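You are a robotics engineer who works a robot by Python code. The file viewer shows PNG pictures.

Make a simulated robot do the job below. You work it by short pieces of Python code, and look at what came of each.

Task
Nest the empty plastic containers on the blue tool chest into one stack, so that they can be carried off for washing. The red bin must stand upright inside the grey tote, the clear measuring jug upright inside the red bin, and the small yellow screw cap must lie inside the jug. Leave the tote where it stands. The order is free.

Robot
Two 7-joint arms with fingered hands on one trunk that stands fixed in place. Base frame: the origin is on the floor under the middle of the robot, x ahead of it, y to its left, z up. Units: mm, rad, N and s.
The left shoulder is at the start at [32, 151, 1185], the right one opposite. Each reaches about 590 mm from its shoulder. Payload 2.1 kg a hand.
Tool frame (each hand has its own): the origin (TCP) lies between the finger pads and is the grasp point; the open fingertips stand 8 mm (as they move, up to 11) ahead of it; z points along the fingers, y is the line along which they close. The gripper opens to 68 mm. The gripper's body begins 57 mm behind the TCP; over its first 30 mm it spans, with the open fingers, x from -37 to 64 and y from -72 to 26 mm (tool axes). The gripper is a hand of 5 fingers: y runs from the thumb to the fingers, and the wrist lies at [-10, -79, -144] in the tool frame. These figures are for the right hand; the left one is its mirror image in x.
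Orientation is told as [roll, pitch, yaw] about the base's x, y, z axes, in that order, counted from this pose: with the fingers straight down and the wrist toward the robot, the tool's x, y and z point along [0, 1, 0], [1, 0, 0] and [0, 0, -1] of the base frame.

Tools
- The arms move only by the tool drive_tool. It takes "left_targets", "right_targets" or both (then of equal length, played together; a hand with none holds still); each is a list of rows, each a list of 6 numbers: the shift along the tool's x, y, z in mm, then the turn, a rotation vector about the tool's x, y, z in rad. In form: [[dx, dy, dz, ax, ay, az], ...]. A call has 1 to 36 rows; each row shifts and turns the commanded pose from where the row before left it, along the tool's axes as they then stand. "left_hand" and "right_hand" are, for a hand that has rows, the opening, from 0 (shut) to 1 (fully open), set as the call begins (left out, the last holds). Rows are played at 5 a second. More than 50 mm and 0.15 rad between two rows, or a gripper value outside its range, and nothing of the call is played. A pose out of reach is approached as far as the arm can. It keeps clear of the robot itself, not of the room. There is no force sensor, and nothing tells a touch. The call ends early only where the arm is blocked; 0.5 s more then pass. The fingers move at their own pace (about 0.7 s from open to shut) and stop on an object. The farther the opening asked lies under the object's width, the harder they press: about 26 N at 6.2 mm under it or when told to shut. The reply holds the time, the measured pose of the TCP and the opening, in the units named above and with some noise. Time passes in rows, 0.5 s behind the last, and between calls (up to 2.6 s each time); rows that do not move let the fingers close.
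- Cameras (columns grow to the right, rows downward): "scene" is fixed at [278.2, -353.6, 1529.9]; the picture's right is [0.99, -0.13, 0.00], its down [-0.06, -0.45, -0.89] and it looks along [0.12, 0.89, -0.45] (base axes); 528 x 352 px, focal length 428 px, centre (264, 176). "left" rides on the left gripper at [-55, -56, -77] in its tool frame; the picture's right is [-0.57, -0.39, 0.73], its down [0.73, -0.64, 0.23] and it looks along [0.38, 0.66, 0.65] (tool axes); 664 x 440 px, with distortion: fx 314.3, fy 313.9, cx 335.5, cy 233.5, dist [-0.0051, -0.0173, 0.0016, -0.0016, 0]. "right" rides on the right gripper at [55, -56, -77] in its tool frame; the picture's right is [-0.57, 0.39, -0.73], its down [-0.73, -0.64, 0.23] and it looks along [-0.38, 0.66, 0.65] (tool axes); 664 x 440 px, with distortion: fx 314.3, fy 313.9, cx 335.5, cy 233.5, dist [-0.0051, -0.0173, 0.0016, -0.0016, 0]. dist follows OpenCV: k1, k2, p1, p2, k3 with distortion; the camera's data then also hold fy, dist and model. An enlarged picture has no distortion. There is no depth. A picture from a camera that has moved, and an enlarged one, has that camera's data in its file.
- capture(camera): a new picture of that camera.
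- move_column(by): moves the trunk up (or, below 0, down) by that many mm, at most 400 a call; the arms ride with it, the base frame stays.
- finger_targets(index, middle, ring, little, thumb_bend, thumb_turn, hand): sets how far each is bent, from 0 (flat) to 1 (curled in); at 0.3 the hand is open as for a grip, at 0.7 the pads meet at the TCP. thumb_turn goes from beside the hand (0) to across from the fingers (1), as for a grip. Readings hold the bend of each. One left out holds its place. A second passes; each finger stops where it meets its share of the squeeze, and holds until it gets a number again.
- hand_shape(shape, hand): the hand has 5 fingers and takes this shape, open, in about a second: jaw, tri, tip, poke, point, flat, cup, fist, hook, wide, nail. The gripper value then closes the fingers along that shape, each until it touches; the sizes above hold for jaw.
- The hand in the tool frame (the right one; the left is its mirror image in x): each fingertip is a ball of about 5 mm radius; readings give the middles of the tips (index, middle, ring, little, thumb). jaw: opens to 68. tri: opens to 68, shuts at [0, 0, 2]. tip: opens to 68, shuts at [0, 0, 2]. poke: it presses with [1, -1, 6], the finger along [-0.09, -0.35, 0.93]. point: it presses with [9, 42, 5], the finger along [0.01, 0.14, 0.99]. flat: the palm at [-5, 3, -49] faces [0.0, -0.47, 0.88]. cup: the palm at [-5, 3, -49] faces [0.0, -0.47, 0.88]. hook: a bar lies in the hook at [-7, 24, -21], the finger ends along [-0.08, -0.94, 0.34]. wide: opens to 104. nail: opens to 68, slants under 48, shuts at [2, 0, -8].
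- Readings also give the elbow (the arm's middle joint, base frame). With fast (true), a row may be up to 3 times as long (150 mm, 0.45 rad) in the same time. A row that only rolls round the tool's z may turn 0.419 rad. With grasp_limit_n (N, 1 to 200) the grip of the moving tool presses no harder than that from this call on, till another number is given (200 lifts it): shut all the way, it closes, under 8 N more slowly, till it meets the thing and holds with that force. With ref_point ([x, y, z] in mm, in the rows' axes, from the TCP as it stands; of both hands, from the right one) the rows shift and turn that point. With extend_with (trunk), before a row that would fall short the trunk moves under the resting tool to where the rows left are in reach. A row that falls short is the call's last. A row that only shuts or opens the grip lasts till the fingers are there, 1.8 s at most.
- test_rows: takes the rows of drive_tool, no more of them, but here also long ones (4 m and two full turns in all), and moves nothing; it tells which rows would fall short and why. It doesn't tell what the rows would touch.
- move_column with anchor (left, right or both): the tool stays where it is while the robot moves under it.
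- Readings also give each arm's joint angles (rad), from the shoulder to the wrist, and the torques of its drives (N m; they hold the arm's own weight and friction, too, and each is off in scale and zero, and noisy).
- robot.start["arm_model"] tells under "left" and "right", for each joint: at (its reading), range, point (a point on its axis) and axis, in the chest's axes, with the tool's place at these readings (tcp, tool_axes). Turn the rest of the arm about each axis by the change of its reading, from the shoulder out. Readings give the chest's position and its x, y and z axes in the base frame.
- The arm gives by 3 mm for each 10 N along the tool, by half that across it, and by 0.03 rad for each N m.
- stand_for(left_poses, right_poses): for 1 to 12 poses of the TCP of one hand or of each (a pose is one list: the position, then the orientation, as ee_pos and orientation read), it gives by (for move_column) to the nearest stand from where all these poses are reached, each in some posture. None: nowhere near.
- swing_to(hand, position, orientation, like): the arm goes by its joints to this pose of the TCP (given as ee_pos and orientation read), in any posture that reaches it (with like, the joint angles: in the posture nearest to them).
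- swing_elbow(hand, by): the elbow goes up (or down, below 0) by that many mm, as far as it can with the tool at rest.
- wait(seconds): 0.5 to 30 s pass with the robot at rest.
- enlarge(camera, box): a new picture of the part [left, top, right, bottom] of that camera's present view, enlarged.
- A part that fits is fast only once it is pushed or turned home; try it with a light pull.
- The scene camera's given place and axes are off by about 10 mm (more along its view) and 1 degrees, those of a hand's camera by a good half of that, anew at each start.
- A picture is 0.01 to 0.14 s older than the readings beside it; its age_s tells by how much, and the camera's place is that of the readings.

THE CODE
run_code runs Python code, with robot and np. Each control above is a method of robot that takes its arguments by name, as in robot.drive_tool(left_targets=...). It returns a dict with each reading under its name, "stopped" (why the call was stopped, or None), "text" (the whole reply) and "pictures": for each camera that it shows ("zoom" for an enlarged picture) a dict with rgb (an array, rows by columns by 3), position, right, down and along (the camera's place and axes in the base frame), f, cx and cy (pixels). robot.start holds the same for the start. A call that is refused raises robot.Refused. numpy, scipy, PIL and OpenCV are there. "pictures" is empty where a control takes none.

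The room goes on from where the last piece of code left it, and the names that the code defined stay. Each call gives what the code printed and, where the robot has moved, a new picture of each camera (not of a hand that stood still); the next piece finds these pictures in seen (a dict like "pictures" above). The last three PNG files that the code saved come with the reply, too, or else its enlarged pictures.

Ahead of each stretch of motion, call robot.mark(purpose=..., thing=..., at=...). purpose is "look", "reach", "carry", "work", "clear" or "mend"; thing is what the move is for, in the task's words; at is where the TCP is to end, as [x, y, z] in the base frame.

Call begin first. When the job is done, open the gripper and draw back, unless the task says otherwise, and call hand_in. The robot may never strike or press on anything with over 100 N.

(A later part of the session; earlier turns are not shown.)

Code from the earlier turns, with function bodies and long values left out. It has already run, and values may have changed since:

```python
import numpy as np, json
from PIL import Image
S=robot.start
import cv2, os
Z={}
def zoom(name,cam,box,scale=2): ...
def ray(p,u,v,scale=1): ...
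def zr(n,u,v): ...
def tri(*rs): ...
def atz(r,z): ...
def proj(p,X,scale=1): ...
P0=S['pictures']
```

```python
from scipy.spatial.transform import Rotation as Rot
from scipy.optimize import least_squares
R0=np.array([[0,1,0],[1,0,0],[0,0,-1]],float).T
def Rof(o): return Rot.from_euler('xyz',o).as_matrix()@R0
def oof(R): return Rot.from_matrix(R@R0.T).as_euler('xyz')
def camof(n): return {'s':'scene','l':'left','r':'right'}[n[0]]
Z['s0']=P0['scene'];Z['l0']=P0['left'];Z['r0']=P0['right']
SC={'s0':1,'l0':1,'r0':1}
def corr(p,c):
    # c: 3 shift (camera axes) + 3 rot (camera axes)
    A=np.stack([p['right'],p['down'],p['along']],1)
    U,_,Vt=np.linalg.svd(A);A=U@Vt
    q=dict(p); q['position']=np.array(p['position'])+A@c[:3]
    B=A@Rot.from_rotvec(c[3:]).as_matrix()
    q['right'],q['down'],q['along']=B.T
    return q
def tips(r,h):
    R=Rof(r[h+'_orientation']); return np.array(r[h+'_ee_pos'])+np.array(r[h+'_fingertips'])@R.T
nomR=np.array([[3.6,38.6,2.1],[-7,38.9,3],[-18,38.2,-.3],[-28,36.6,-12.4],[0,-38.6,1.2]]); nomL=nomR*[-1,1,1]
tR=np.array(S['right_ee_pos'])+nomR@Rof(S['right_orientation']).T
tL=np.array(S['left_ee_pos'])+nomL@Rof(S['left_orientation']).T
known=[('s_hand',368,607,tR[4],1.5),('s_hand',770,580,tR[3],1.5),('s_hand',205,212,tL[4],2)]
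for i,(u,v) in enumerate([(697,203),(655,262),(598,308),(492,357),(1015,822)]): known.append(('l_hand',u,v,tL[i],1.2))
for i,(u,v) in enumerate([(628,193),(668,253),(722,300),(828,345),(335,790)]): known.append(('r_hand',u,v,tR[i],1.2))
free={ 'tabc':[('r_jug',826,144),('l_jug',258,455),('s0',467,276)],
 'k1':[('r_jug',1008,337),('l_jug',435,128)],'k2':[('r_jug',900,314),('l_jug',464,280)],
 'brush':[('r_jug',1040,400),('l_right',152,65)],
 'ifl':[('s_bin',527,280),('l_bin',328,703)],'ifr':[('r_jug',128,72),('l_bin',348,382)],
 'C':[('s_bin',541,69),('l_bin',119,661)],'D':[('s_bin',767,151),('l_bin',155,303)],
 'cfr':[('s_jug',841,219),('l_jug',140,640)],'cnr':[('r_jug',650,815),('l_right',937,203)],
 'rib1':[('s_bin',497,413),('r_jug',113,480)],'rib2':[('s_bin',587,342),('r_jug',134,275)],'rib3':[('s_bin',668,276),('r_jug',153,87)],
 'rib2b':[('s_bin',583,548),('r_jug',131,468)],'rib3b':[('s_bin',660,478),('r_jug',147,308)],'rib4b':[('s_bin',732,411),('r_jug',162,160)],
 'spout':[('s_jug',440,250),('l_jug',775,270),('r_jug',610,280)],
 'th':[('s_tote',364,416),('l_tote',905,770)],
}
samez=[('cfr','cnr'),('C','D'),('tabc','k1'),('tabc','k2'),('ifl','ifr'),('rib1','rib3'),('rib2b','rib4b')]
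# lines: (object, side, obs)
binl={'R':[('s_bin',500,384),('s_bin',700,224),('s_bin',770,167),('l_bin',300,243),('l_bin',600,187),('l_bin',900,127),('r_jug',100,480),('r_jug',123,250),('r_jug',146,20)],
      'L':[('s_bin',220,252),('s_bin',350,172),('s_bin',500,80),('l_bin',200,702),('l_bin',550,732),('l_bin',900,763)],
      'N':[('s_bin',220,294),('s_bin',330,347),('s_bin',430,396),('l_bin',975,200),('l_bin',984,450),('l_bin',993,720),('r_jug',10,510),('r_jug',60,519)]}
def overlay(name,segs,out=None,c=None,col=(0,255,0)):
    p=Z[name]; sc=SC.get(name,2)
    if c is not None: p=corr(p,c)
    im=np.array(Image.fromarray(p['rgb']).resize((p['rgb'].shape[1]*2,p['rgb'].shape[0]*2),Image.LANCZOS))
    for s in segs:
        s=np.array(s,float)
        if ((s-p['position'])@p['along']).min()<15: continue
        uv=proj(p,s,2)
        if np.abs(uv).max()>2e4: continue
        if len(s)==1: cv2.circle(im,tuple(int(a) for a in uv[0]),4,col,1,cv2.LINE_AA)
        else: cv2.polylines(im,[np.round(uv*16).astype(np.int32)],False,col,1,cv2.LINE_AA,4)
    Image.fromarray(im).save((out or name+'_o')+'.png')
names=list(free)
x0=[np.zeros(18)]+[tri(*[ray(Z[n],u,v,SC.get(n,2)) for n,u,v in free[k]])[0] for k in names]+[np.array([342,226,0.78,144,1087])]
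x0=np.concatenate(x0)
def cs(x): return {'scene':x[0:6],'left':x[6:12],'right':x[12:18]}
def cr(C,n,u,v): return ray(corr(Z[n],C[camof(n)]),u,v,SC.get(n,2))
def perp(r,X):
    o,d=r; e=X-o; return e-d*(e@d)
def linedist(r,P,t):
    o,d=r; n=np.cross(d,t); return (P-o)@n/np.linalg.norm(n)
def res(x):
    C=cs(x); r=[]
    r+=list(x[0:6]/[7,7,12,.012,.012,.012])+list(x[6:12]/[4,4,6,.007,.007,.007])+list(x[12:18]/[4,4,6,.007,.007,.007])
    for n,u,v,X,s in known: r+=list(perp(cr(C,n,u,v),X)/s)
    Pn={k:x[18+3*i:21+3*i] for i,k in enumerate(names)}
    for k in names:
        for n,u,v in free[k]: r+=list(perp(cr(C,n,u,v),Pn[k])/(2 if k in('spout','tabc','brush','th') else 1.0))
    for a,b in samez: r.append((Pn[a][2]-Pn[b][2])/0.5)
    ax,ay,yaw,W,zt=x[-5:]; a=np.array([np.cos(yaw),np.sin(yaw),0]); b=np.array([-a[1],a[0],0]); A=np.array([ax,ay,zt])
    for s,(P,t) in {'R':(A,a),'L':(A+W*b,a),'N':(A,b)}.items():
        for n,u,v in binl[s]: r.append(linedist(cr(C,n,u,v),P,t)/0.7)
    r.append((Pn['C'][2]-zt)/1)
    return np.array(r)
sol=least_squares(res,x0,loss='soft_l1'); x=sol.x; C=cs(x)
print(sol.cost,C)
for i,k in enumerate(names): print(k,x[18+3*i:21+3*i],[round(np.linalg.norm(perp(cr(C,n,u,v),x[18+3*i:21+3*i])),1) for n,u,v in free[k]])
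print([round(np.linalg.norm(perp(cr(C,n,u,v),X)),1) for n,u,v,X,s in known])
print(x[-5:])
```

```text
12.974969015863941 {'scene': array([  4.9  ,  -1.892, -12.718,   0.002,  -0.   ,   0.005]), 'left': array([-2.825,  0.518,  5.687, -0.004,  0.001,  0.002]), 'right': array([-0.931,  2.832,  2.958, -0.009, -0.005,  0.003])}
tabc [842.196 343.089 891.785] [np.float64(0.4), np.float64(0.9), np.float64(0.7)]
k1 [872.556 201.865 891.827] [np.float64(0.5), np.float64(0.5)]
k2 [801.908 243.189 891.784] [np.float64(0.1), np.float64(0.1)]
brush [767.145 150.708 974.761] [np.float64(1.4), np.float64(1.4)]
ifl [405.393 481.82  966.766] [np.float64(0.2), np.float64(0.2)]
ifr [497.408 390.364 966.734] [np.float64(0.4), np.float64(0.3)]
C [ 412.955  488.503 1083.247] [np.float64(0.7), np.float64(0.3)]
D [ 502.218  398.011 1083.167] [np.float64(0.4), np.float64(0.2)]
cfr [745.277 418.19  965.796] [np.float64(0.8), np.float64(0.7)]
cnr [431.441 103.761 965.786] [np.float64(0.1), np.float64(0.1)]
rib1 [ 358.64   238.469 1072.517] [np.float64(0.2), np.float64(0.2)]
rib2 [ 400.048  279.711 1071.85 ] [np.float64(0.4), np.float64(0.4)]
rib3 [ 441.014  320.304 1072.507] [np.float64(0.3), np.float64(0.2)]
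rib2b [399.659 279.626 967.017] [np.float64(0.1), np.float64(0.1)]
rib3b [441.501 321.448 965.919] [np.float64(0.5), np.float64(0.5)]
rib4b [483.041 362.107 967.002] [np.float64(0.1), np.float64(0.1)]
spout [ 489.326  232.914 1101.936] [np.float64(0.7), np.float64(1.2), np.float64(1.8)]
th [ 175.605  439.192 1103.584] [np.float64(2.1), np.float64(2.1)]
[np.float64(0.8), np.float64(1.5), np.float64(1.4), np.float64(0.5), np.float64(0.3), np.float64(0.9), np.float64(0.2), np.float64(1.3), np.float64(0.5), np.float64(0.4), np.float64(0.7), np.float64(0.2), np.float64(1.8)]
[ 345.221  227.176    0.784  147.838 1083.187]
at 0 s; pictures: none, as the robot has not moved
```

```python
def R_(n,u,v): return cr(C,n,u,v)
def vert(r,xy):
    o,d=r; t=((np.array(xy)-o[:2])@d[:2])/(d[:2]@d[:2]); return o+t*d
print('mat at chest corner',vert(R_('l_right',933,232),[431.4,103.8]),vert(R_('r_jug',637,811),[431.4,103.8]),vert(R_('l_jug',158,655),[745.3,418.2]))
print('bin bottom nr',tri(R_('s_bin',468,651),R_('r_jug',88,682)), 'nl',tri(R_('s_bin',214,512),R_('l_bin',1076,790)))
# circles
def circfit(obs,x0,fixz=None):
    def f(p):
        z=p[3] if fixz is None else fixz
        out=[]
        for n,u,v in obs:
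            r=R_(n,u,v); X=atz(r,z); e=X[:2]-p[:2]; nrm=np.r_[e/np.linalg.norm(e),0]
            Q=np.r_[p[:2],z]+p[2]*nrm; t=np.cross([0,0,1],nrm)
            out.append(linedist(r,Q,t))
        return out
    s=least_squares(f,x0); return s.x,np.round(s.fun,1)
jr=[('s_jug',367,155),('s_jug',400,101),('s_jug',500,79),('s_jug',600,95),('s_jug',670,135),('s_jug',692,178),('s_jug',660,226),('s_jug',600,247),
    ('l_jug',600,144),('l_jug',500,170),('l_jug',400,247),('l_jug',320,355),('l_jug',286,480),('l_jug',330,592),('l_jug',420,619),('l_jug',530,582),('l_jug',625,502),
    ('r_jug',360,15),('r_jug',400,83),('r_jug',685,3),('r_jug',750,80),('r_jug',785,175),('r_jug',765,238)]
print('jug rim',circfit(jr,[535,280,58,1102]))
jb=[('s_jug',372,470),('s_jug',410,515),('s_jug',470,543),('s_jug',530,551),('s_jug',590,533),('l_jug',938,570),('l_jug',925,640),('l_jug',885,703),('r_jug',330,300),('r_jug',380,380),('r_jug',460,431),('r_jug',550,449)]
print('jug bottom',circfit(jb,[535,280,50,960]))
ct=[('s_jug',129,537),('s_jug',90,546),('s_jug',170,548),('s_jug',66,578),('s_jug',193,578),('r_jug',235,579),('r_jug',180,590),('r_jug',300,597),('r_jug',346,650),('l_bin',1005,95),('l_bin',960,101),('l_bin',1050,107)]
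print('cap top',circfit(ct,[378,220,23,980]))
cb=[('s_jug',129,673),('s_jug',90,663),('s_jug',170,663),('s_jug',66,632),('s_jug',192,634),('r_jug',250,739),('r_jug',190,722),('r_jug',310,725),('r_jug',145,680),('l_bin',1098,180),('l_bin',1085,220),('l_bin',1050,250)]
print('cap bottom',circfit(cb,[378,220,23,960]))
```

```text
mat at chest corner [432.861 105.606 951.507] [431.297 107.87  960.31 ] [745.004 419.658 953.127]
bin bottom nr (array([345.307, 231.765, 962.599]), [0.1, 0.1]) nl (array([245.7  , 331.028, 961.028]), [0.5, 0.5])
jug rim (array([ 536.91 ,  284.038,   58.611, 1103.073]), array([-0.5, -0.4, -0. , -0.3, -0.7, -0.7,  0.2,  0.2, -0. ,  0.5,  1.4,
        0.9,  0.7,  0.3, -0.2, -0.2, -0.1,  0.1,  0.9, -0.5, -0.7, -0.3,
       -0.1]))
jug bottom (array([537.008, 284.131,  50.595, 959.785]), array([ 0.4,  0.9,  0.5, -0.4, -0. ,  0.3, -0.4, -0.5,  0.3, -0.5, -0.4,
       -0.1]))
cap top (array([377.897, 216.594,  22.792, 980.257]), array([-0. , -0.2,  0.1, -0.4, -0. ,  0.1,  0.5,  0. , -0.5,  0.2, -0.4,
        0.7]))
cap bottom (array([377.497, 216.055,  23.356, 959.772]), array([ 0.1,  0.1,  0. ,  0.2,  0.1, -0.7, -0.1, -0.2, -0.3,  0.6,  0.1,
        0. ]))
at 0 s; pictures: none, as the robot has not moved
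```

```python
totel={'R':[('s_tote',550,341),('s_tote',650,290),('s_tote',750,238),('s_tote',900,163),('l_tote',250,377),('l_tote',500,424),('l_tote',750,468)],
'N':[('s_tote',200,275),('s_tote',300,317),('s_tote',420,364),('l_tote',815,560),('l_tote',817,700),('l_tote',819,860)],
'L':[('s_tote',200,213),('s_tote',300,170),('s_tote',450,108),('s_hand',100,541),('s_hand',300,460)],
'F':[('s_tote',850,124),('s_tote',910,140),('s_hand',820,460),('s_hand',890,480),('l_tote',57,640),('l_tote',30,860)]}
def ft(p):
    ax,ay,yaw,W,L,zt=p; a=np.array([np.cos(yaw),np.sin(yaw),0]); b=np.array([-a[1],a[0],0]); A=np.array([ax,ay,zt]); r=[]
    for s,(P,t) in {'R':(A,a),'L':(A+W*b,a),'N':(A,b),'F':(A+L*a,b)}.items():
        for o in totel[s]: r.append(linedist(R_(*o),P,t))
    return r
st=least_squares(ft,[235,390,.78,250,350,1135]); print(st.x,np.round(st.fun,1))
def rect(A,yaw,L,W,ins=0,z=None):
    a=np.array([np.cos(yaw),np.sin(yaw),0]); b=np.array([-a[1],a[0],0]); A=np.array(A,float)
    if z is not None: A[2]=z
    c=[A+ins*(a+b),A+(L-ins)*a+ins*b,A+(L-ins)*a+(W-ins)*b,A+ins*a+(W-ins)*b]
    return [np.linspace(c[i],c[(i+1)%4],12) for i in range(4)]
def circ(c,r,z): t=np.linspace(0,2*np.pi,60); return np.stack([c[0]+r*np.cos(t),c[1]+r*np.sin(t),z+0*t],1)
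T=st.x
ea=np.array([np.cos(.784),np.sin(.784),0]); eb=np.array([-ea[1],ea[0],0]); ez=np.array([0,0,1.])
A_bin=np.array([345.2,227.2,1083.2])
print('bin L',(np.array([412.955,488.5,0])-A_bin)@ea,(np.array([502.2,398,0])-A_bin)@ea)
for k in ['ifl','ifr','rib1','rib2','rib3','rib4b','C','D']:
    i=names.index(k); X=x[18+3*i:21+3*i]-A_bin; print(k,X@ea,X@eb,X[2])
for nm,o in {'floor far-left':('s_tote',597,298),'floor far-left l':('l_tote',276,820),'floor far-right l':('l_tote',316,400)}.items():
    X=atz(R_(*o),964)-np.r_[T[:2],0]; print(nm,X@ea,X@eb)
print(tri(R_('s_tote',597,298),R_('l_tote',276,820)))
for nm,o in {'out nl':('s_tote',165,527),'out nr':('s_tote',495,694),'out fr':('s_tote',915,410),'out nr l':('l_tote',965,478)}.items():
    X=atz(R_(*o),960)-np.r_[T[:2],0]; print(nm,X@ea,X@eb)
segs=rect([T[0],T[1],T[5]],T[2],T[4],T[3])+rect([T[0],T[1],T[5]],T[2],T[4],T[3],-14)+rect([T[0],T[1],T[5]],T[2],T[4],T[3],8,964)+rect(A_bin,.784,232,148)+[circ([537,284],58.6,1103),circ([537,284],50.6,960),circ([377.7,216.3],23,981)]
overlay('s_tote',segs,c=C['scene']); overlay('l0',segs,c=C['left'])
```

```text
[ 234.99   393.936    0.806  269.871  370.904 1140.703] [ 1.6  0.7  0.  -2.6 -0.   0.4 -0.2 -2.6 -0.2  2.3 -0.8  1.2 -1.   0.6
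  1.  -0.3 -0.1  0.1 -0.9 -0.2 -1.   0.4 -1.   2.2]
bin L 232.48544609724678 231.77573293790843
ifl 222.41378057863133 137.79184820437814 -116.43409077556316
ifr 222.99080033624074 8.058538950636354 -116.46551205311277
rib1 17.47434622726025 -1.5104176697483211 -10.682562712449908
rib2 75.91662912754795 -1.5466478722009365 -11.35026972754531
rib3 133.58818351851355 -1.7295972101106967 -10.693461588713262
rib4b 192.86501431256343 -1.8049986357947991 -116.19775403031713
C 232.48719571722395 137.18453261533887 0.047293984336647554
D 231.79636415579276 10.07673673087265 -0.03257639917251254
floor far-left 365.8755976862396 280.80603569707347
floor far-left l 363.24122338548 284.45446402198473
floor far-right l 371.6171226279187 30.21218896299103
(array([294.147, 857.805, 959.9  ]), [1.9, 1.9])
out nl -0.8252618719309885 275.3316159914974
out nr 4.205752632060275 12.896387029168965
out fr 371.6946340409498 11.497815908058218
out nr l 3.657517797059427 3.6145875630384032
at 0 s; pictures: s_tote_o.png, l0_o.png
```

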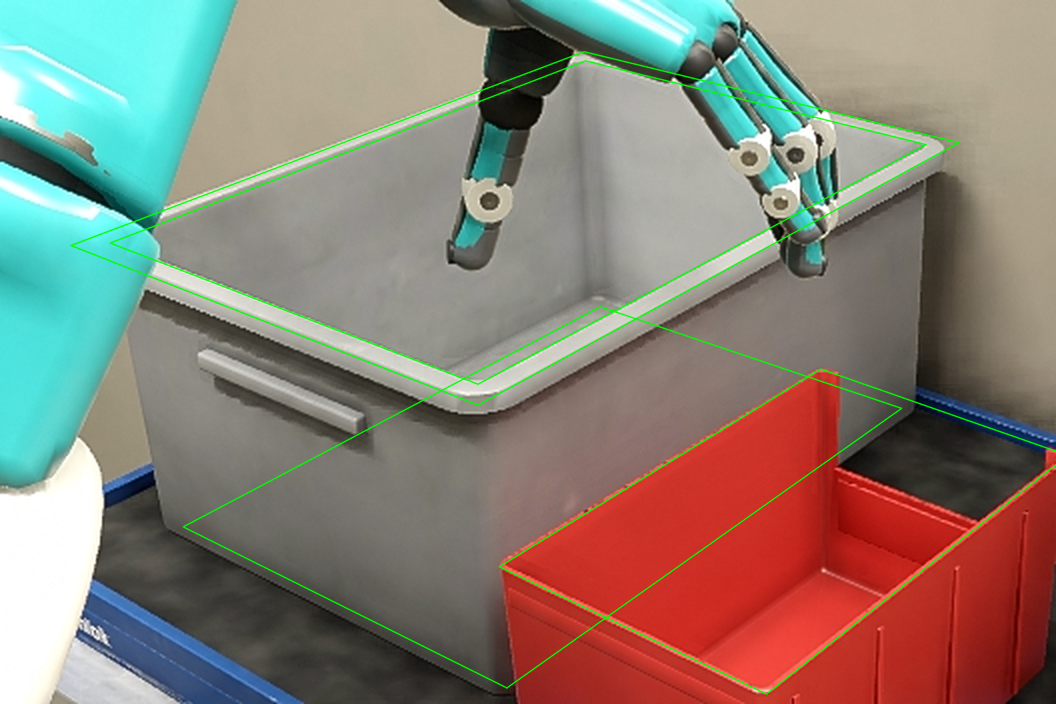

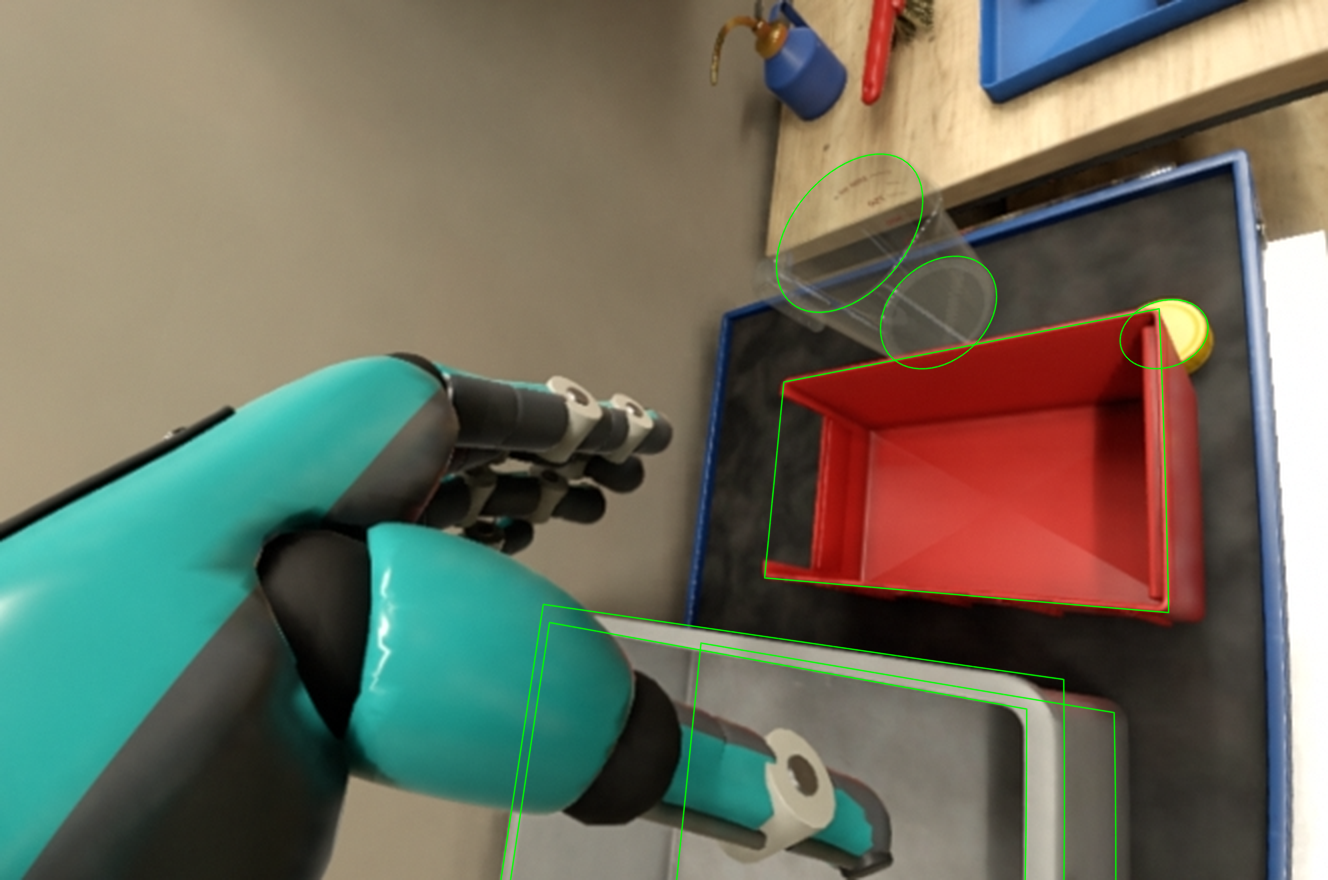

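```python
AM=S['arm_model']
def chest(r): return np.array(r['chest position']),np.array(r['chest axes']).T
def fk(h,q,ch):
    m=AM[h]; Rm=np.eye(3); t=np.zeros(3); pts=[]
    for i in range(7):
        p=np.array(m['point'][i]); a=np.array(m['axis'][i]); a=a/np.linalg.norm(a)
        pts.append(Rm@p+t)
        Ri=Rot.from_rotvec(a*(q[i]-m['at'][i])).as_matrix()
        t=Rm@(p-Ri@p)+t; Rm=Rm@Ri
    tcp=Rm@np.array(m['tcp'])+t; Rt=Rm@np.array(m['tool_axes']).T
    c,A=ch
    return c+A@tcp, A@Rt, np.array([c+A@p for p in pts])
for h in ['left','right']:
    p,R,pts=fk(h,S[h+'_joint angles'],chest(S)); print(h,p,oof(R),'\n',pts)
pR,RR,ptsR=fk('right',S['right_joint angles'],chest(S))
zoom('s_arm','scene',[0,0,300,200])
pc=corr(Z['s_arm'],C['scene'])
def ball(c,r,p):
    d=c-p['position']; d/=np.linalg.norm(d); u=np.cross(d,[0,0,1]);u/=np.linalg.norm(u); v=np.cross(d,u); t=np.linspace(0,2*np.pi,40)
    return c+r*(np.outer(np.cos(t),u)+np.outer(np.sin(t),v))
pL,RL,ptsL=fk('left',S['left_joint angles'],chest(S))
segs=[ptsR[1:],ball(ptsR[5],35,pc),ball(ptsR[5],45,pc),ball(ptsR[3],45,pc),ball(ptsL[5],35,pc),ball(ptsL[3],45,pc),ball(pR+RR@[55,-56,-77],10,pc)]
overlay('s_arm',segs,c=C['scene'],col=(255,0,0))
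# side-view coordinates of right hand features in tool frame (plane x=x0)
Rr=Rof(S['right_orientation']); pr=np.array(S['right_ee_pos'])
def intool(n,u,v,x0):
    o,d=R_(n,u,v); o=Rr.T@(o-pr); d=Rr.T@d; return o+d*(x0-o[0])/d[0]
for nm,(u,v,x0_) in {'thumb tip':(368,607,0),'thumb IP':(390,550,-5),'thumb MCP':(415,435,3),'ring PIP':(755,495,-24),'ring MCP':(672,360,-20),'little MCP':(635,385,-32),'flange low':(255,258,-15),'flange up':(210,195,-15),'heel':(380,343,-20)}.items(): print(nm,intool('s_hand',u,v,x0_))
```

```text
left [ 233.08   352.471 1365.391] [-0.002 -0.003  0.002] 
 [[  32.39    91.099 1185.252]
 [  32.396  150.299 1185.221]
 [  30.426  196.815 1231.294]
 [  47.562  296.615 1348.657]
 [  70.968  330.767 1404.224]
 [ 153.488  362.565 1509.105]
 [ 186.659  362.548 1465.254]]
right [ 293.465   47.08  1358.451] [ 0.002 -0.001 -0.   ] 
 [[  32.368  -92.202 1185.256]
 [  32.362 -151.402 1185.286]
 [  68.654 -142.409 1239.051]
 [ 147.479  -96.693 1364.409]
 [ 178.128  -64.986 1417.863]
 [ 214.055   36.976 1502.245]
 [ 247.196   37.017 1458.277]]
s_arm 752.5 464.6 309.8 (352, 528, 3) /workdir/runs/start0
thumb tip [  0.    -39.307   0.71 ]
thumb IP [ -5.    -33.801 -13.304]
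thumb MCP [  3.    -27.513 -33.891]
ring PIP [-24.     35.843 -28.17 ]
ring MCP [-20.     21.04  -54.006]
little MCP [-32.     13.185 -53.452]
flange low [-15.    -52.814 -74.671]
flange up [-15.    -59.417 -86.172]
heel [-20.    -31.825 -59.59 ]
at 0 s; pictures: s_arm.png, s_arm_o.png
```

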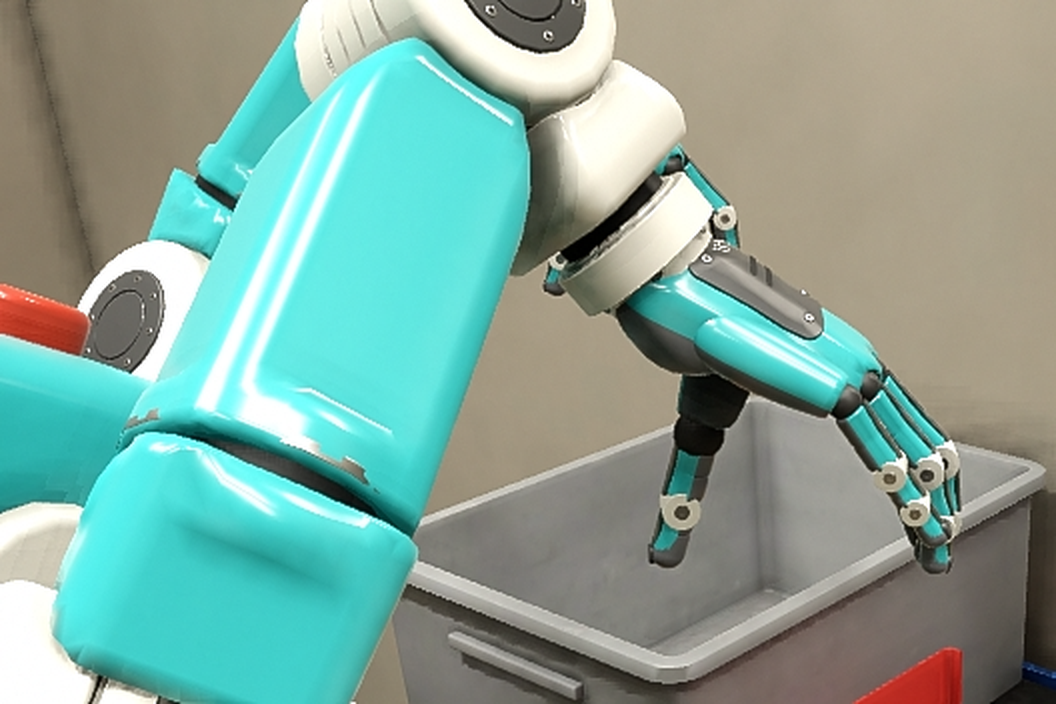

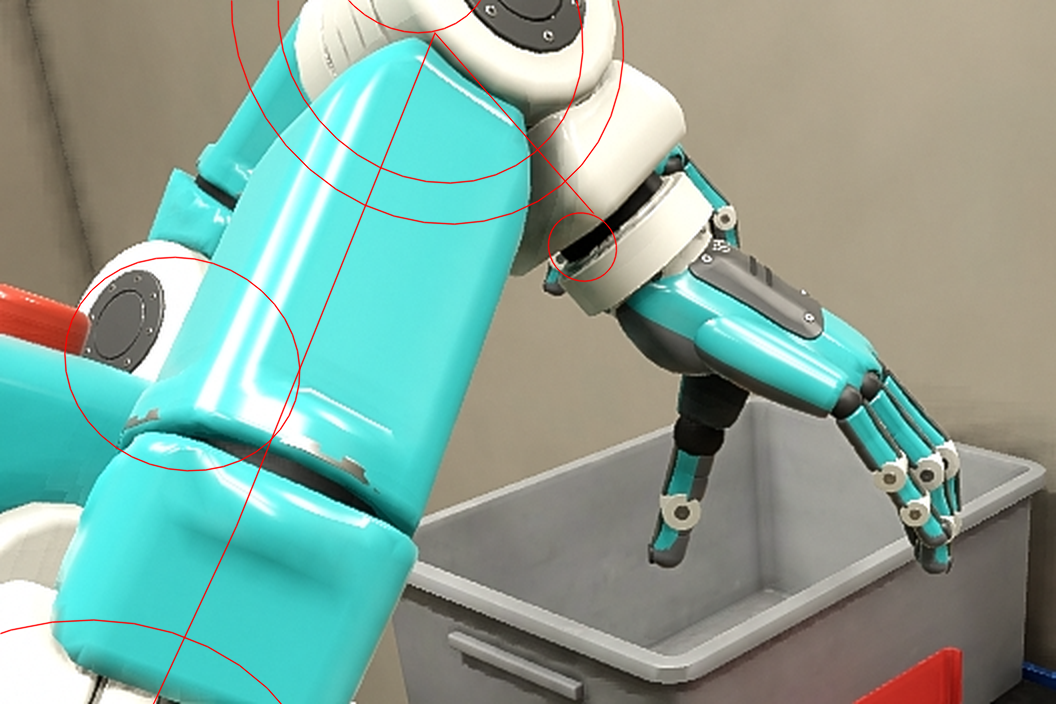

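```python
ta=np.array([np.cos(.806),np.sin(.806),0]); tb=np.array([-ta[1],ta[0],0]); A_tote=np.array([235,394,0.])
def pose(p,yaw,tilt=0,roll=0):
    # tilt>0: fingers point forward (wrist goes back); roll about tool y
    R=Rof([0,0,yaw])@Rot.from_rotvec([-tilt,0,0]).as_matrix()@Rot.from_rotvec([0,roll,0]).as_matrix()
    return np.array(p,float),R
def pl(P): return [float(a) for a in np.r_[P[0],oof(P[1])]]
print(pose([0,0,0],0,.3)[1][:,2], pose([0,0,0],0,0,.3)[1]@[-55,-56,-77])
tests={'G1':pose(A_bin+74*eb-[0,0,40],.784),'P1':pose(A_tote+105*ta+100*tb+[0,0,1047],.806),'cap':pose([377.7,216.3,975],.2),
 'injug0':pose([550,288,1041],.25),'injug20':pose([545,286,1060],.25,.35),'injug-20':pose([537,284,1030],.25,-.35),
 'jugG':pose([480,269,1070],.26),'jugP':pose(A_tote+125*ta+90*tb+[0,0,1077],.85)}
for k,P in tests.items():
    r=robot.stand_for(left_poses=[pl(P)]); print(k,np.array(pl(P)),{a:b for a,b in r.items() if a not in('pictures',)})
```

```text
[ 0.296  0.    -0.955] [-56.    -75.299  57.307]
G1 [ 292.947  279.599 1043.2      0.       0.       0.784] {'stopped': None, 'text': 'by: 0.0', 'by': 0.0}
P1 [ 235.549  538.999 1047.       0.       0.       0.806] {'stopped': None, 'text': 'by: 0.0', 'by': 0.0}
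cap [377.7 216.3 975.    0.    0.    0.2] {'stopped': None, 'text': 'by: 0.0', 'by': 0.0}
injug0 [ 550.    288.   1041.      0.      0.      0.25] {'stopped': None, 'text': 'by: None', 'by': None}
injug20 [ 545.    286.   1060.      0.     -0.35    0.25] {'stopped': None, 'text': 'by: None', 'by': None}
injug-20 [ 537.    284.   1030.     -0.      0.35    0.25] {'stopped': None, 'text': 'by: None', 'by': None}
jugG [ 480.    269.   1070.      0.      0.      0.26] {'stopped': None, 'text': 'by: 0.0', 'by': 0.0}
jugP [ 256.612  546.506 1077.       0.       0.       0.85 ] {'stopped': None, 'text': 'by: 0.0', 'by': 0.0}
at 0 s; pictures: scene
```

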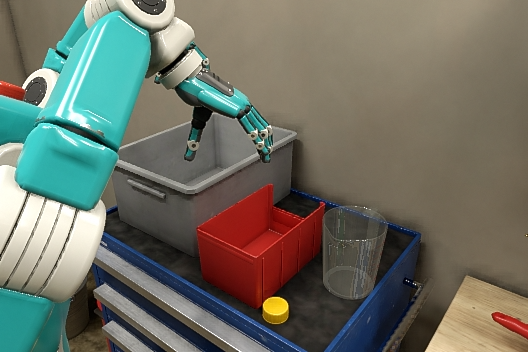

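```python
lim=np.array(AM['left']['range'])
def ik(P,q0,ch,h='left',w=0.5,elb=None):
    def f(q):
        p,R,pts=fk(h,q,ch)
        r=np.r_[p-P[0],200*Rot.from_matrix(R@P[1].T).as_rotvec(),w*(q-q0)]
        if elb is not None: r=np.r_[r,0.02*(pts[3][2]-elb)]
        return r
    s=least_squares(f,np.clip(q0,lim[:,0]+.03,lim[:,1]-.03),bounds=(lim[:,0]+.02,lim[:,1]-.02))
    return s.x,np.linalg.norm(s.fun[:6])
ch0=chest(S); q0=np.array(S['left_joint angles'])
# max wrist reach
for q4 in [0.035,0.1,0.2,0.3,0.5,0.8]:
    q=q0.copy();q[3]=q4; pts=fk('left',q,ch0)[2]; print(q4,np.linalg.norm(pts[5]-pts[1]))
WR=np.array([10,-79,-144.])
for tilt in [.35,.45,.55,.7]:
  for dz in [1060,1080]:
    for rr in [-15,0,10]:
        P=pose([537+rr*.967,284+rr*.255,dz],.25,tilt); w=P[0]+P[1]@WR
        r=robot.stand_for(left_poses=[pl(P)]); print(tilt,dz,rr,w,round(np.linalg.norm(w[:2]-[32,151])),r['by'])
```

```text
0.035 420.90250498820103
0.1 422.09156577572696
0.2 423.05146326092415
0.3 422.95557815522454
0.5 419.60004190024284
0.8 406.7401613106935
0.35 1060 -15 [ 400.275  259.288 1168.181] 384 0.0
0.35 1060 0 [ 414.78   263.113 1168.181] 399 0.0
0.35 1060 10 [ 424.45   265.663 1168.181] 409 None
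0.35 1080 -15 [ 400.275  259.288 1188.181] 384 0.0
0.35 1080 0 [ 414.78   263.113 1188.181] 399 0.0
0.35 1080 10 [ 424.45   265.663 1188.181] 409 None
0.45 1060 -15 [ 390.409  256.769 1155.302] 374 0.0
0.45 1060 0 [ 404.914  260.594 1155.302] 389 0.0
0.45 1060 10 [ 414.584  263.144 1155.302] 399 0.0
0.45 1080 -15 [ 390.409  256.769 1175.302] 374 0.0
0.45 1080 0 [ 404.914  260.594 1175.302] 389 0.0
0.45 1080 10 [ 414.584  263.144 1175.302] 399 0.0
0.55 1060 -15 [ 381.838  254.58  1141.471] 365 -100.0
0.55 1060 0 [ 396.343  258.405 1141.471] 380 -100.0
0.55 1060 10 [ 406.013  260.955 1141.471] 390 -100.0
0.55 1080 -15 [ 381.838  254.58  1161.471] 365 0.0
0.55 1080 0 [ 396.343  258.405 1161.471] 380 0.0
0.55 1080 10 [ 406.013  260.955 1161.471] 390 0.0
0.7 1060 -15 [ 371.593  251.964 1119.244] 354 -100.0
0.7 1060 0 [ 386.098  255.789 1119.244] 369 -100.0
0.7 1060 10 [ 395.768  258.339 1119.244] 379 -100.0
0.7 1080 -15 [ 371.593  251.964 1139.244] 354 -100.0
0.7 1080 0 [ 386.098  255.789 1139.244] 369 -100.0
0.7 1080 10 [ 395.768  258.339 1139.244] 379 -100.0
at 0 s; pictures: scene
```

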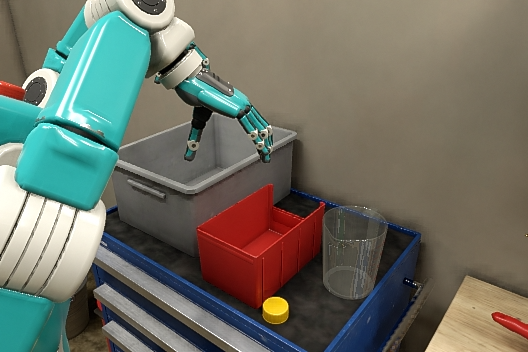

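```python
from scipy.interpolate import PchipInterpolator, CubicSpline
def path(Ps,step=30,astep=0.10,ease=True,n=None):
    # smooth path through poses, returns list of poses (without the first)
    R0_=Ps[0][1]
    V=np.array([np.r_[p,Rot.from_matrix(R@R0_.T).as_rotvec()*(step/astep)] for p,R in Ps])
    d=np.r_[0,np.cumsum(np.maximum(np.linalg.norm(np.diff(V,axis=0),axis=1),1e-3))]
    f=PchipInterpolator(d,V); s=np.linspace(0,d[-1],800); W=f(s); dW=np.diff(W,axis=0)
    L=np.r_[0,np.cumsum(np.maximum(np.linalg.norm(dW[:,:3],axis=1),np.linalg.norm(dW[:,3:],axis=1))+1e-9)]
    if n is None: n=max(2,int(np.ceil(L[-1]/step))+(2 if ease else 0))
    wv=np.ones(n)
    if ease:
        for i,a in enumerate([.35,.7]):
            if i<n/2: wv[i]=a; wv[-1-i]=a
    u=np.cumsum(wv)/wv.sum()*L[-1]
    out=f(np.interp(u,L,s))
    return [(v[:3],Rot.from_rotvec(v[3:]*astep/step).as_matrix()@R0_) for v in out]
def rows(P,Ps):
    out=[]
    for Q in Ps:
        out.append([float(a) for a in np.r_[P[1].T@(Q[0]-P[0]),Rot.from_matrix(P[1].T@Q[1]).as_rotvec()]]); P=Q
    return out
def meas(r,h='left'): return np.array(r[h+'_ee_pos'],float),Rof(r[h+'_orientation'])
def simq(Ps,q,ch,show=1):
    for i,P in enumerate(Ps):
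        q,e=ik(P,q,ch,w=2); pts=fk('left',q,ch)[2]
        if i%show==0 or i==len(Ps)-1: print(i,np.round(P[0]),np.round(q,2),'err',round(e,1),'elb',np.round(pts[3]),'wr',np.round(pts[5]),round(np.linalg.norm(pts[5]-pts[1])))
    return q
cmd=(np.array(S['left_ee_pos']),Rof([0,0,0]))
G1=pose(A_bin+72*eb-[0,0,40],.784)
pre=pose(G1[0]+[0,0,85],.784)
Ps=path([cmd,pose(G1[0]+[-8,10,170],.65),pre],step=35,astep=.12)
q1=simq(Ps+path([pre,G1]),q0,ch0,2)
print(robot.test_rows(left_targets=rows(cmd,Ps+[G1]))['text'])
for by in [0,80,120]:
    ch=(ch0[0]+[0,0,by],ch0[1]); print(by)
    P1=pose(A_tote+105*ta+100*tb+[0,0,1047],.806)
    simq([pose(G1[0]+[0,0,100],.784,.2),pose(G1[0]+[0,20,215],.784,.3),pose(A_tote+60*ta+0*tb+[0,0,1265],.8,.3),pose(A_tote+100*ta+100*tb+[0,0,1255],.806,.3),pose(P1[0]+[0,0,100],.806,.1),P1],q1,ch)
```

```text
0 [ 240.  351. 1360.] [ 0.11  2.34  0.5   0.89  2.17 -1.78 -0.17] err 0.0 elb [  46.  299. 1346.] wr [ 161.  358. 1504.] 401
2 [ 255.  331. 1332.] [ 0.24  2.28  0.42  1.28  2.08 -1.62  0.21] err 0.0 elb [  28.  309. 1337.] wr [ 175.  323. 1476.] 367
4 [ 272.  308. 1284.] [ 0.3   2.25  0.3   1.66  1.95 -1.48  0.66] err 0.0 elb [  21.  315. 1330.] wr [ 196.  283. 1428.] 321
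6 [ 285.  290. 1224.] [ 0.27  2.25  0.2   1.95  1.8  -1.35  1.08] err 0.0 elb [  26.  317. 1329.] wr [ 215.  252. 1368.] 277
8 [ 292.  281. 1161.] [ 0.16  2.24  0.12  2.16  1.61 -1.25  1.44] err 0.0 elb [  43.  319. 1326.] wr [ 227.  235. 1305.] 244
10 [ 294.  278. 1128.] [ 0.06  2.23  0.09  2.23  1.48 -1.2   1.61] err 0.0 elb [  57.  321. 1322.] wr [ 231.  229. 1272.] 231
12 [ 294.  278. 1099.] [-0.01  2.2   0.06  2.28  1.35 -1.17  1.72] err 0.0 elb [  67.  326. 1313.] wr [ 231.  229. 1243.] 222
14 [ 294.  278. 1053.] [-0.2   2.14  0.04  2.32  1.12 -1.13  1.9 ] err 0.0 elb [  86.  334. 1294.] wr [ 231.  229. 1197.] 214
15 [ 294.  278. 1043.] [-0.24  2.13  0.05  2.33  1.08 -1.13  1.93] err 0.0 elb [  91.  335. 1290.] wr [ 231.  229. 1187.] 214
every row is in reach
left fingertips at the last pose, as now bent (base frame): [[322.0, 301.0, 1042.0], [315.0, 309.0, 1041.0], [307.0, 317.0, 1044.0], [299.0, 323.0, 1056.0], [265.0, 249.0, 1043.0]]
0
0 [ 294.  278. 1143.] [ 0.11  2.25  0.11  2.36  1.29 -1.27  1.79] err 0.0 elb [  50.  319. 1325.] wr [ 212.  210. 1268.] 207
1 [ 294.  298. 1258.] [ 0.28  2.32  0.26  2.04  1.54 -1.39  1.36] err 0.0 elb [  21.  306. 1340.] wr [ 204.  222. 1372.] 263
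2 [ 277.  437. 1265.] [ 0.54  2.1  -0.09  1.64  1.44 -1.26  0.79] err 0.0 elb [   4.  340. 1293.] wr [ 187.  359. 1379.] 324
3 [ 232.  535. 1255.] [ 0.7   1.98 -0.24  1.21  1.47 -1.18  0.29] err 0.0 elb [   3.  353. 1265.] wr [ 143.  457. 1369.] 374
4 [ 236.  539. 1147.] [ 0.8   1.94 -0.7   1.29  1.57 -1.02  0.34] err 0.0 elb [   3.  360. 1245.] wr [ 164.  479. 1282.] 367
5 [ 236.  539. 1047.] [ 0.76  1.86 -1.02  1.29  1.63 -0.75  0.39] err 0.0 elb [  15.  366. 1226.] wr [ 174.  489. 1191.] 367
80
0 [ 294.  278. 1143.] [-0.22  2.16  0.06  2.46  0.89 -1.29  2.11] err 0.0 elb [  89.  332. 1376.] wr [ 212.  210. 1268.] 189
1 [ 294.  298. 1258.] [ 0.26  2.2   0.08  2.32  1.26 -1.34  1.65] err 0.0 elb [  31.  326. 1398.] wr [ 204.  222. 1372.] 214
2 [ 277.  437. 1265.] [ 0.63  2.21 -0.54  1.91  1.31 -0.92  1.09] err 0.1 elb [ -15.  333. 1378.] wr [ 187.  359. 1379.] 284
3 [ 232.  535. 1255.] [ 0.85  2.12 -0.83  1.5   1.54 -0.76  0.51] err 0.1 elb [ -26.  346. 1347.] wr [ 143.  457. 1369.] 342
4 [ 236.  539. 1147.] [ 0.78  1.95 -1.05  1.4   1.56 -0.66  0.49] err 0.0 elb [   2.  361. 1318.] wr [ 164.  479. 1282.] 354
5 [ 236.  539. 1047.] [ 0.69  1.72 -1.22  1.21  1.61 -0.47  0.47] err 0.0 elb [  34.  370. 1278.] wr [ 174.  489. 1191.] 374
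120
0 [ 294.  278. 1143.] [-0.47  2.11  0.1   2.44  0.69 -1.32  2.24] err 0.0 elb [ 112.  336. 1393.] wr [ 212.  210. 1269.] 193
1 [ 294.  298. 1258.] [ 0.18  2.2  -0.03  2.42  1.09 -1.28  1.83] err 0.0 elb [  42.  328. 1435.] wr [ 204.  222. 1372.] 197
2 [ 277.  437. 1265.] [ 0.5   2.29 -0.67  2.    1.14 -0.71  1.35] err 0.1 elb [  -6.  325. 1433.] wr [ 187.  359. 1379.] 270
3 [ 232.  535. 1255.] [ 0.72  2.17 -0.98  1.58  1.51 -0.51  0.66] err 0.1 elb [ -22.  342. 1398.] wr [ 143.  457. 1369.] 332
4 [ 236.  539. 1147.] [ 0.64  1.91 -1.12  1.4   1.54 -0.47  0.6 ] err 0.0 elb [  13.  364. 1355.] wr [ 164.  479. 1282.] 354
5 [ 236.  539. 1047.] [ 0.56  1.61 -1.22  1.11  1.64 -0.35  0.46] err 0.0 elb [  47.  370. 1297.] wr [ 174.  489. 1191.] 384
at 0 s; pictures: scene
```

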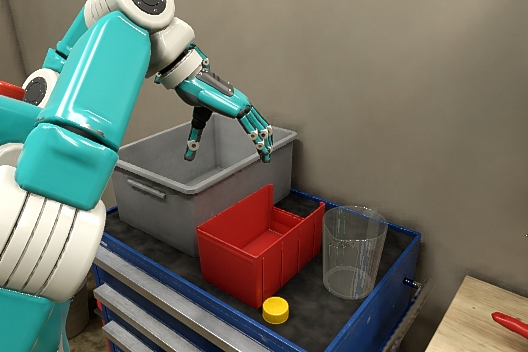

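```python
LOG=[]
def go(Ps,hand=None,**kw):
    global cmd,last
    rw=rows(cmd,Ps)
    if hand is not None: kw['left_hand']=hand
    r=robot.drive_tool(left_targets=rw,**kw); last=r; LOG.append(r)
    cmd=Ps[-1]; m=meas(r)
    print('t',r['time'],'stopped',r['stopped'],'pos',m[0],'ori',np.array(r['left_orientation']),'err',m[0]-cmd[0],Rot.from_matrix(m[1]@cmd[1].T).as_rotvec(),'open',r['left_opening'])
    print(' q',r['left_joint angles'],'elb',r['left_elbow'],'chest',r['chest position'],r['chest axes'][0]); print(' tq',r['left_joint torques'],'bend',r['left_bend'],'tips',r['left_fingertips'])
    return r
robot.mark(purpose='reach',thing='red bin',at=[float(a) for a in G1[0]])
r=go(Ps,hand=0.6); print(r['text'])
```

```text
t 3.2 stopped None pos [ 293.8  276.8 1127.3] ori [0.    0.001 0.781] err [-0.56  -1.383 -0.9  ] [-0.001  0.001 -0.003] open 41.9
 q [0.086, 2.246, 0.084, 2.258, 1.494, -1.199, 1.628] elb [53.6, 319.4, 1322.4] chest [16.0, 1.8, 1186.1] [0.9984, -0.0001, -0.0573]
 tq [2.55, 3.38, 2.01, -1.28, -0.07, -0.05, -0.04] bend [0.46, 0.46, 0.46, 0.46, 0.44, 1.0] tips [[-4.1, 24.9, 3.3], [7.4, 25.1, 2.2], [17.8, 24.9, -0.3], [27.4, 27.2, -7.8], [0.0, -25.4, 2.4]]
time: 3.2
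left_ee_pos: [293.8, 276.8, 1127.3]
left_orientation: [0.0, 0.001, 0.781]
left_opening: 41.9
left_shape: jaw
left_bend: [0.46, 0.46, 0.46, 0.46, 0.44, 1.0]
left_fingertips: [[-4.1, 24.9, 3.3], [7.4, 25.1, 2.2], [17.8, 24.9, -0.3], [27.4, 27.2, -7.8], [0.0, -25.4, 2.4]]
left_joint angles: [0.086, 2.246, 0.084, 2.258, 1.494, -1.199, 1.628]
left_joint torques: [2.55, 3.38, 2.01, -1.28, -0.07, -0.05, -0.04]
left_elbow: [53.6, 319.4, 1322.4]
right_ee_pos: [296.3, 50.8, 1357.3]
right_orientation: [-0.003, 0.003, 0.0]
right_opening: 68.0
right_shape: jaw
right_bend: [0.3, 0.3, 0.3, 0.3, 0.3, 0.97]
right_fingertips: [[3.5, 39.0, 2.0], [-7.2, 38.7, 3.2], [-18.1, 37.9, -0.6], [-28.0, 36.6, -12.2], [0.2, -38.4, 1.2]]
right_joint angles: [2.606, -0.141, -1.377, 0.714, -1.454, 1.911, -2.232]
right_joint torques: [3.53, 2.35, 0.97, -0.75, -0.14, -0.14, 0.04]
right_elbow: [147.4, -95.6, 1368.9]
left joints allow a turn about the tool's z of: [2.618, -1.92]
trunk travel left (down, up): [-425.0, 479.0]
chest position: [16.0, 1.8, 1186.1]
chest axes: [[0.9984, -0.0001, -0.0573], [0.0, 1.0, -0.002], [0.0573, 0.002, 0.9984]]
at 3 s; pictures: scene, left
```

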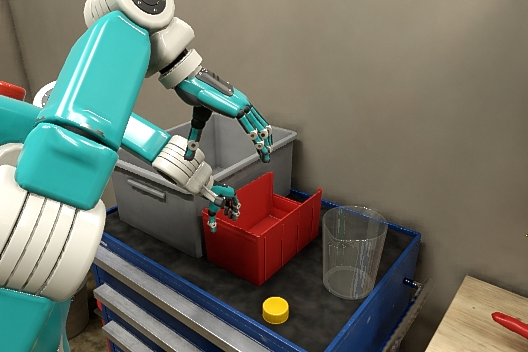

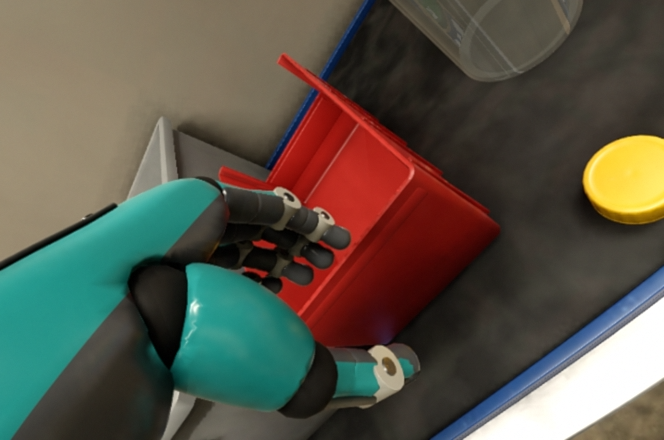

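```python
Z['l1']=seen['left'];Z['s1']=seen['scene'];SC['l1']=1;SC['s1']=1
zoom('s_bin2','scene',[170,150,350,300])
zoom('l_bin2','left',[200,30,560,360])
segs0=rect([T[0],T[1],T[5]],T[2],T[4],T[3])+rect(A_bin,.784,232,148)+[circ([537,284],58.6,1103),circ([537,284],50.6,960),circ([377.7,216.3],23,981),circ([377.7,216.3],23,960)]
overlay('l1',segs0,c=C['left'])
```

```text
s_bin2 1003.3 273.4 61.0 (352, 528, 3) /workdir/runs/start0
l_bin2 409.9 270.3 273.6 (441, 664, 3) /workdir/runs/start0
at 3 s; pictures: s_bin2.png, l_bin2.png, l1_o.png
```

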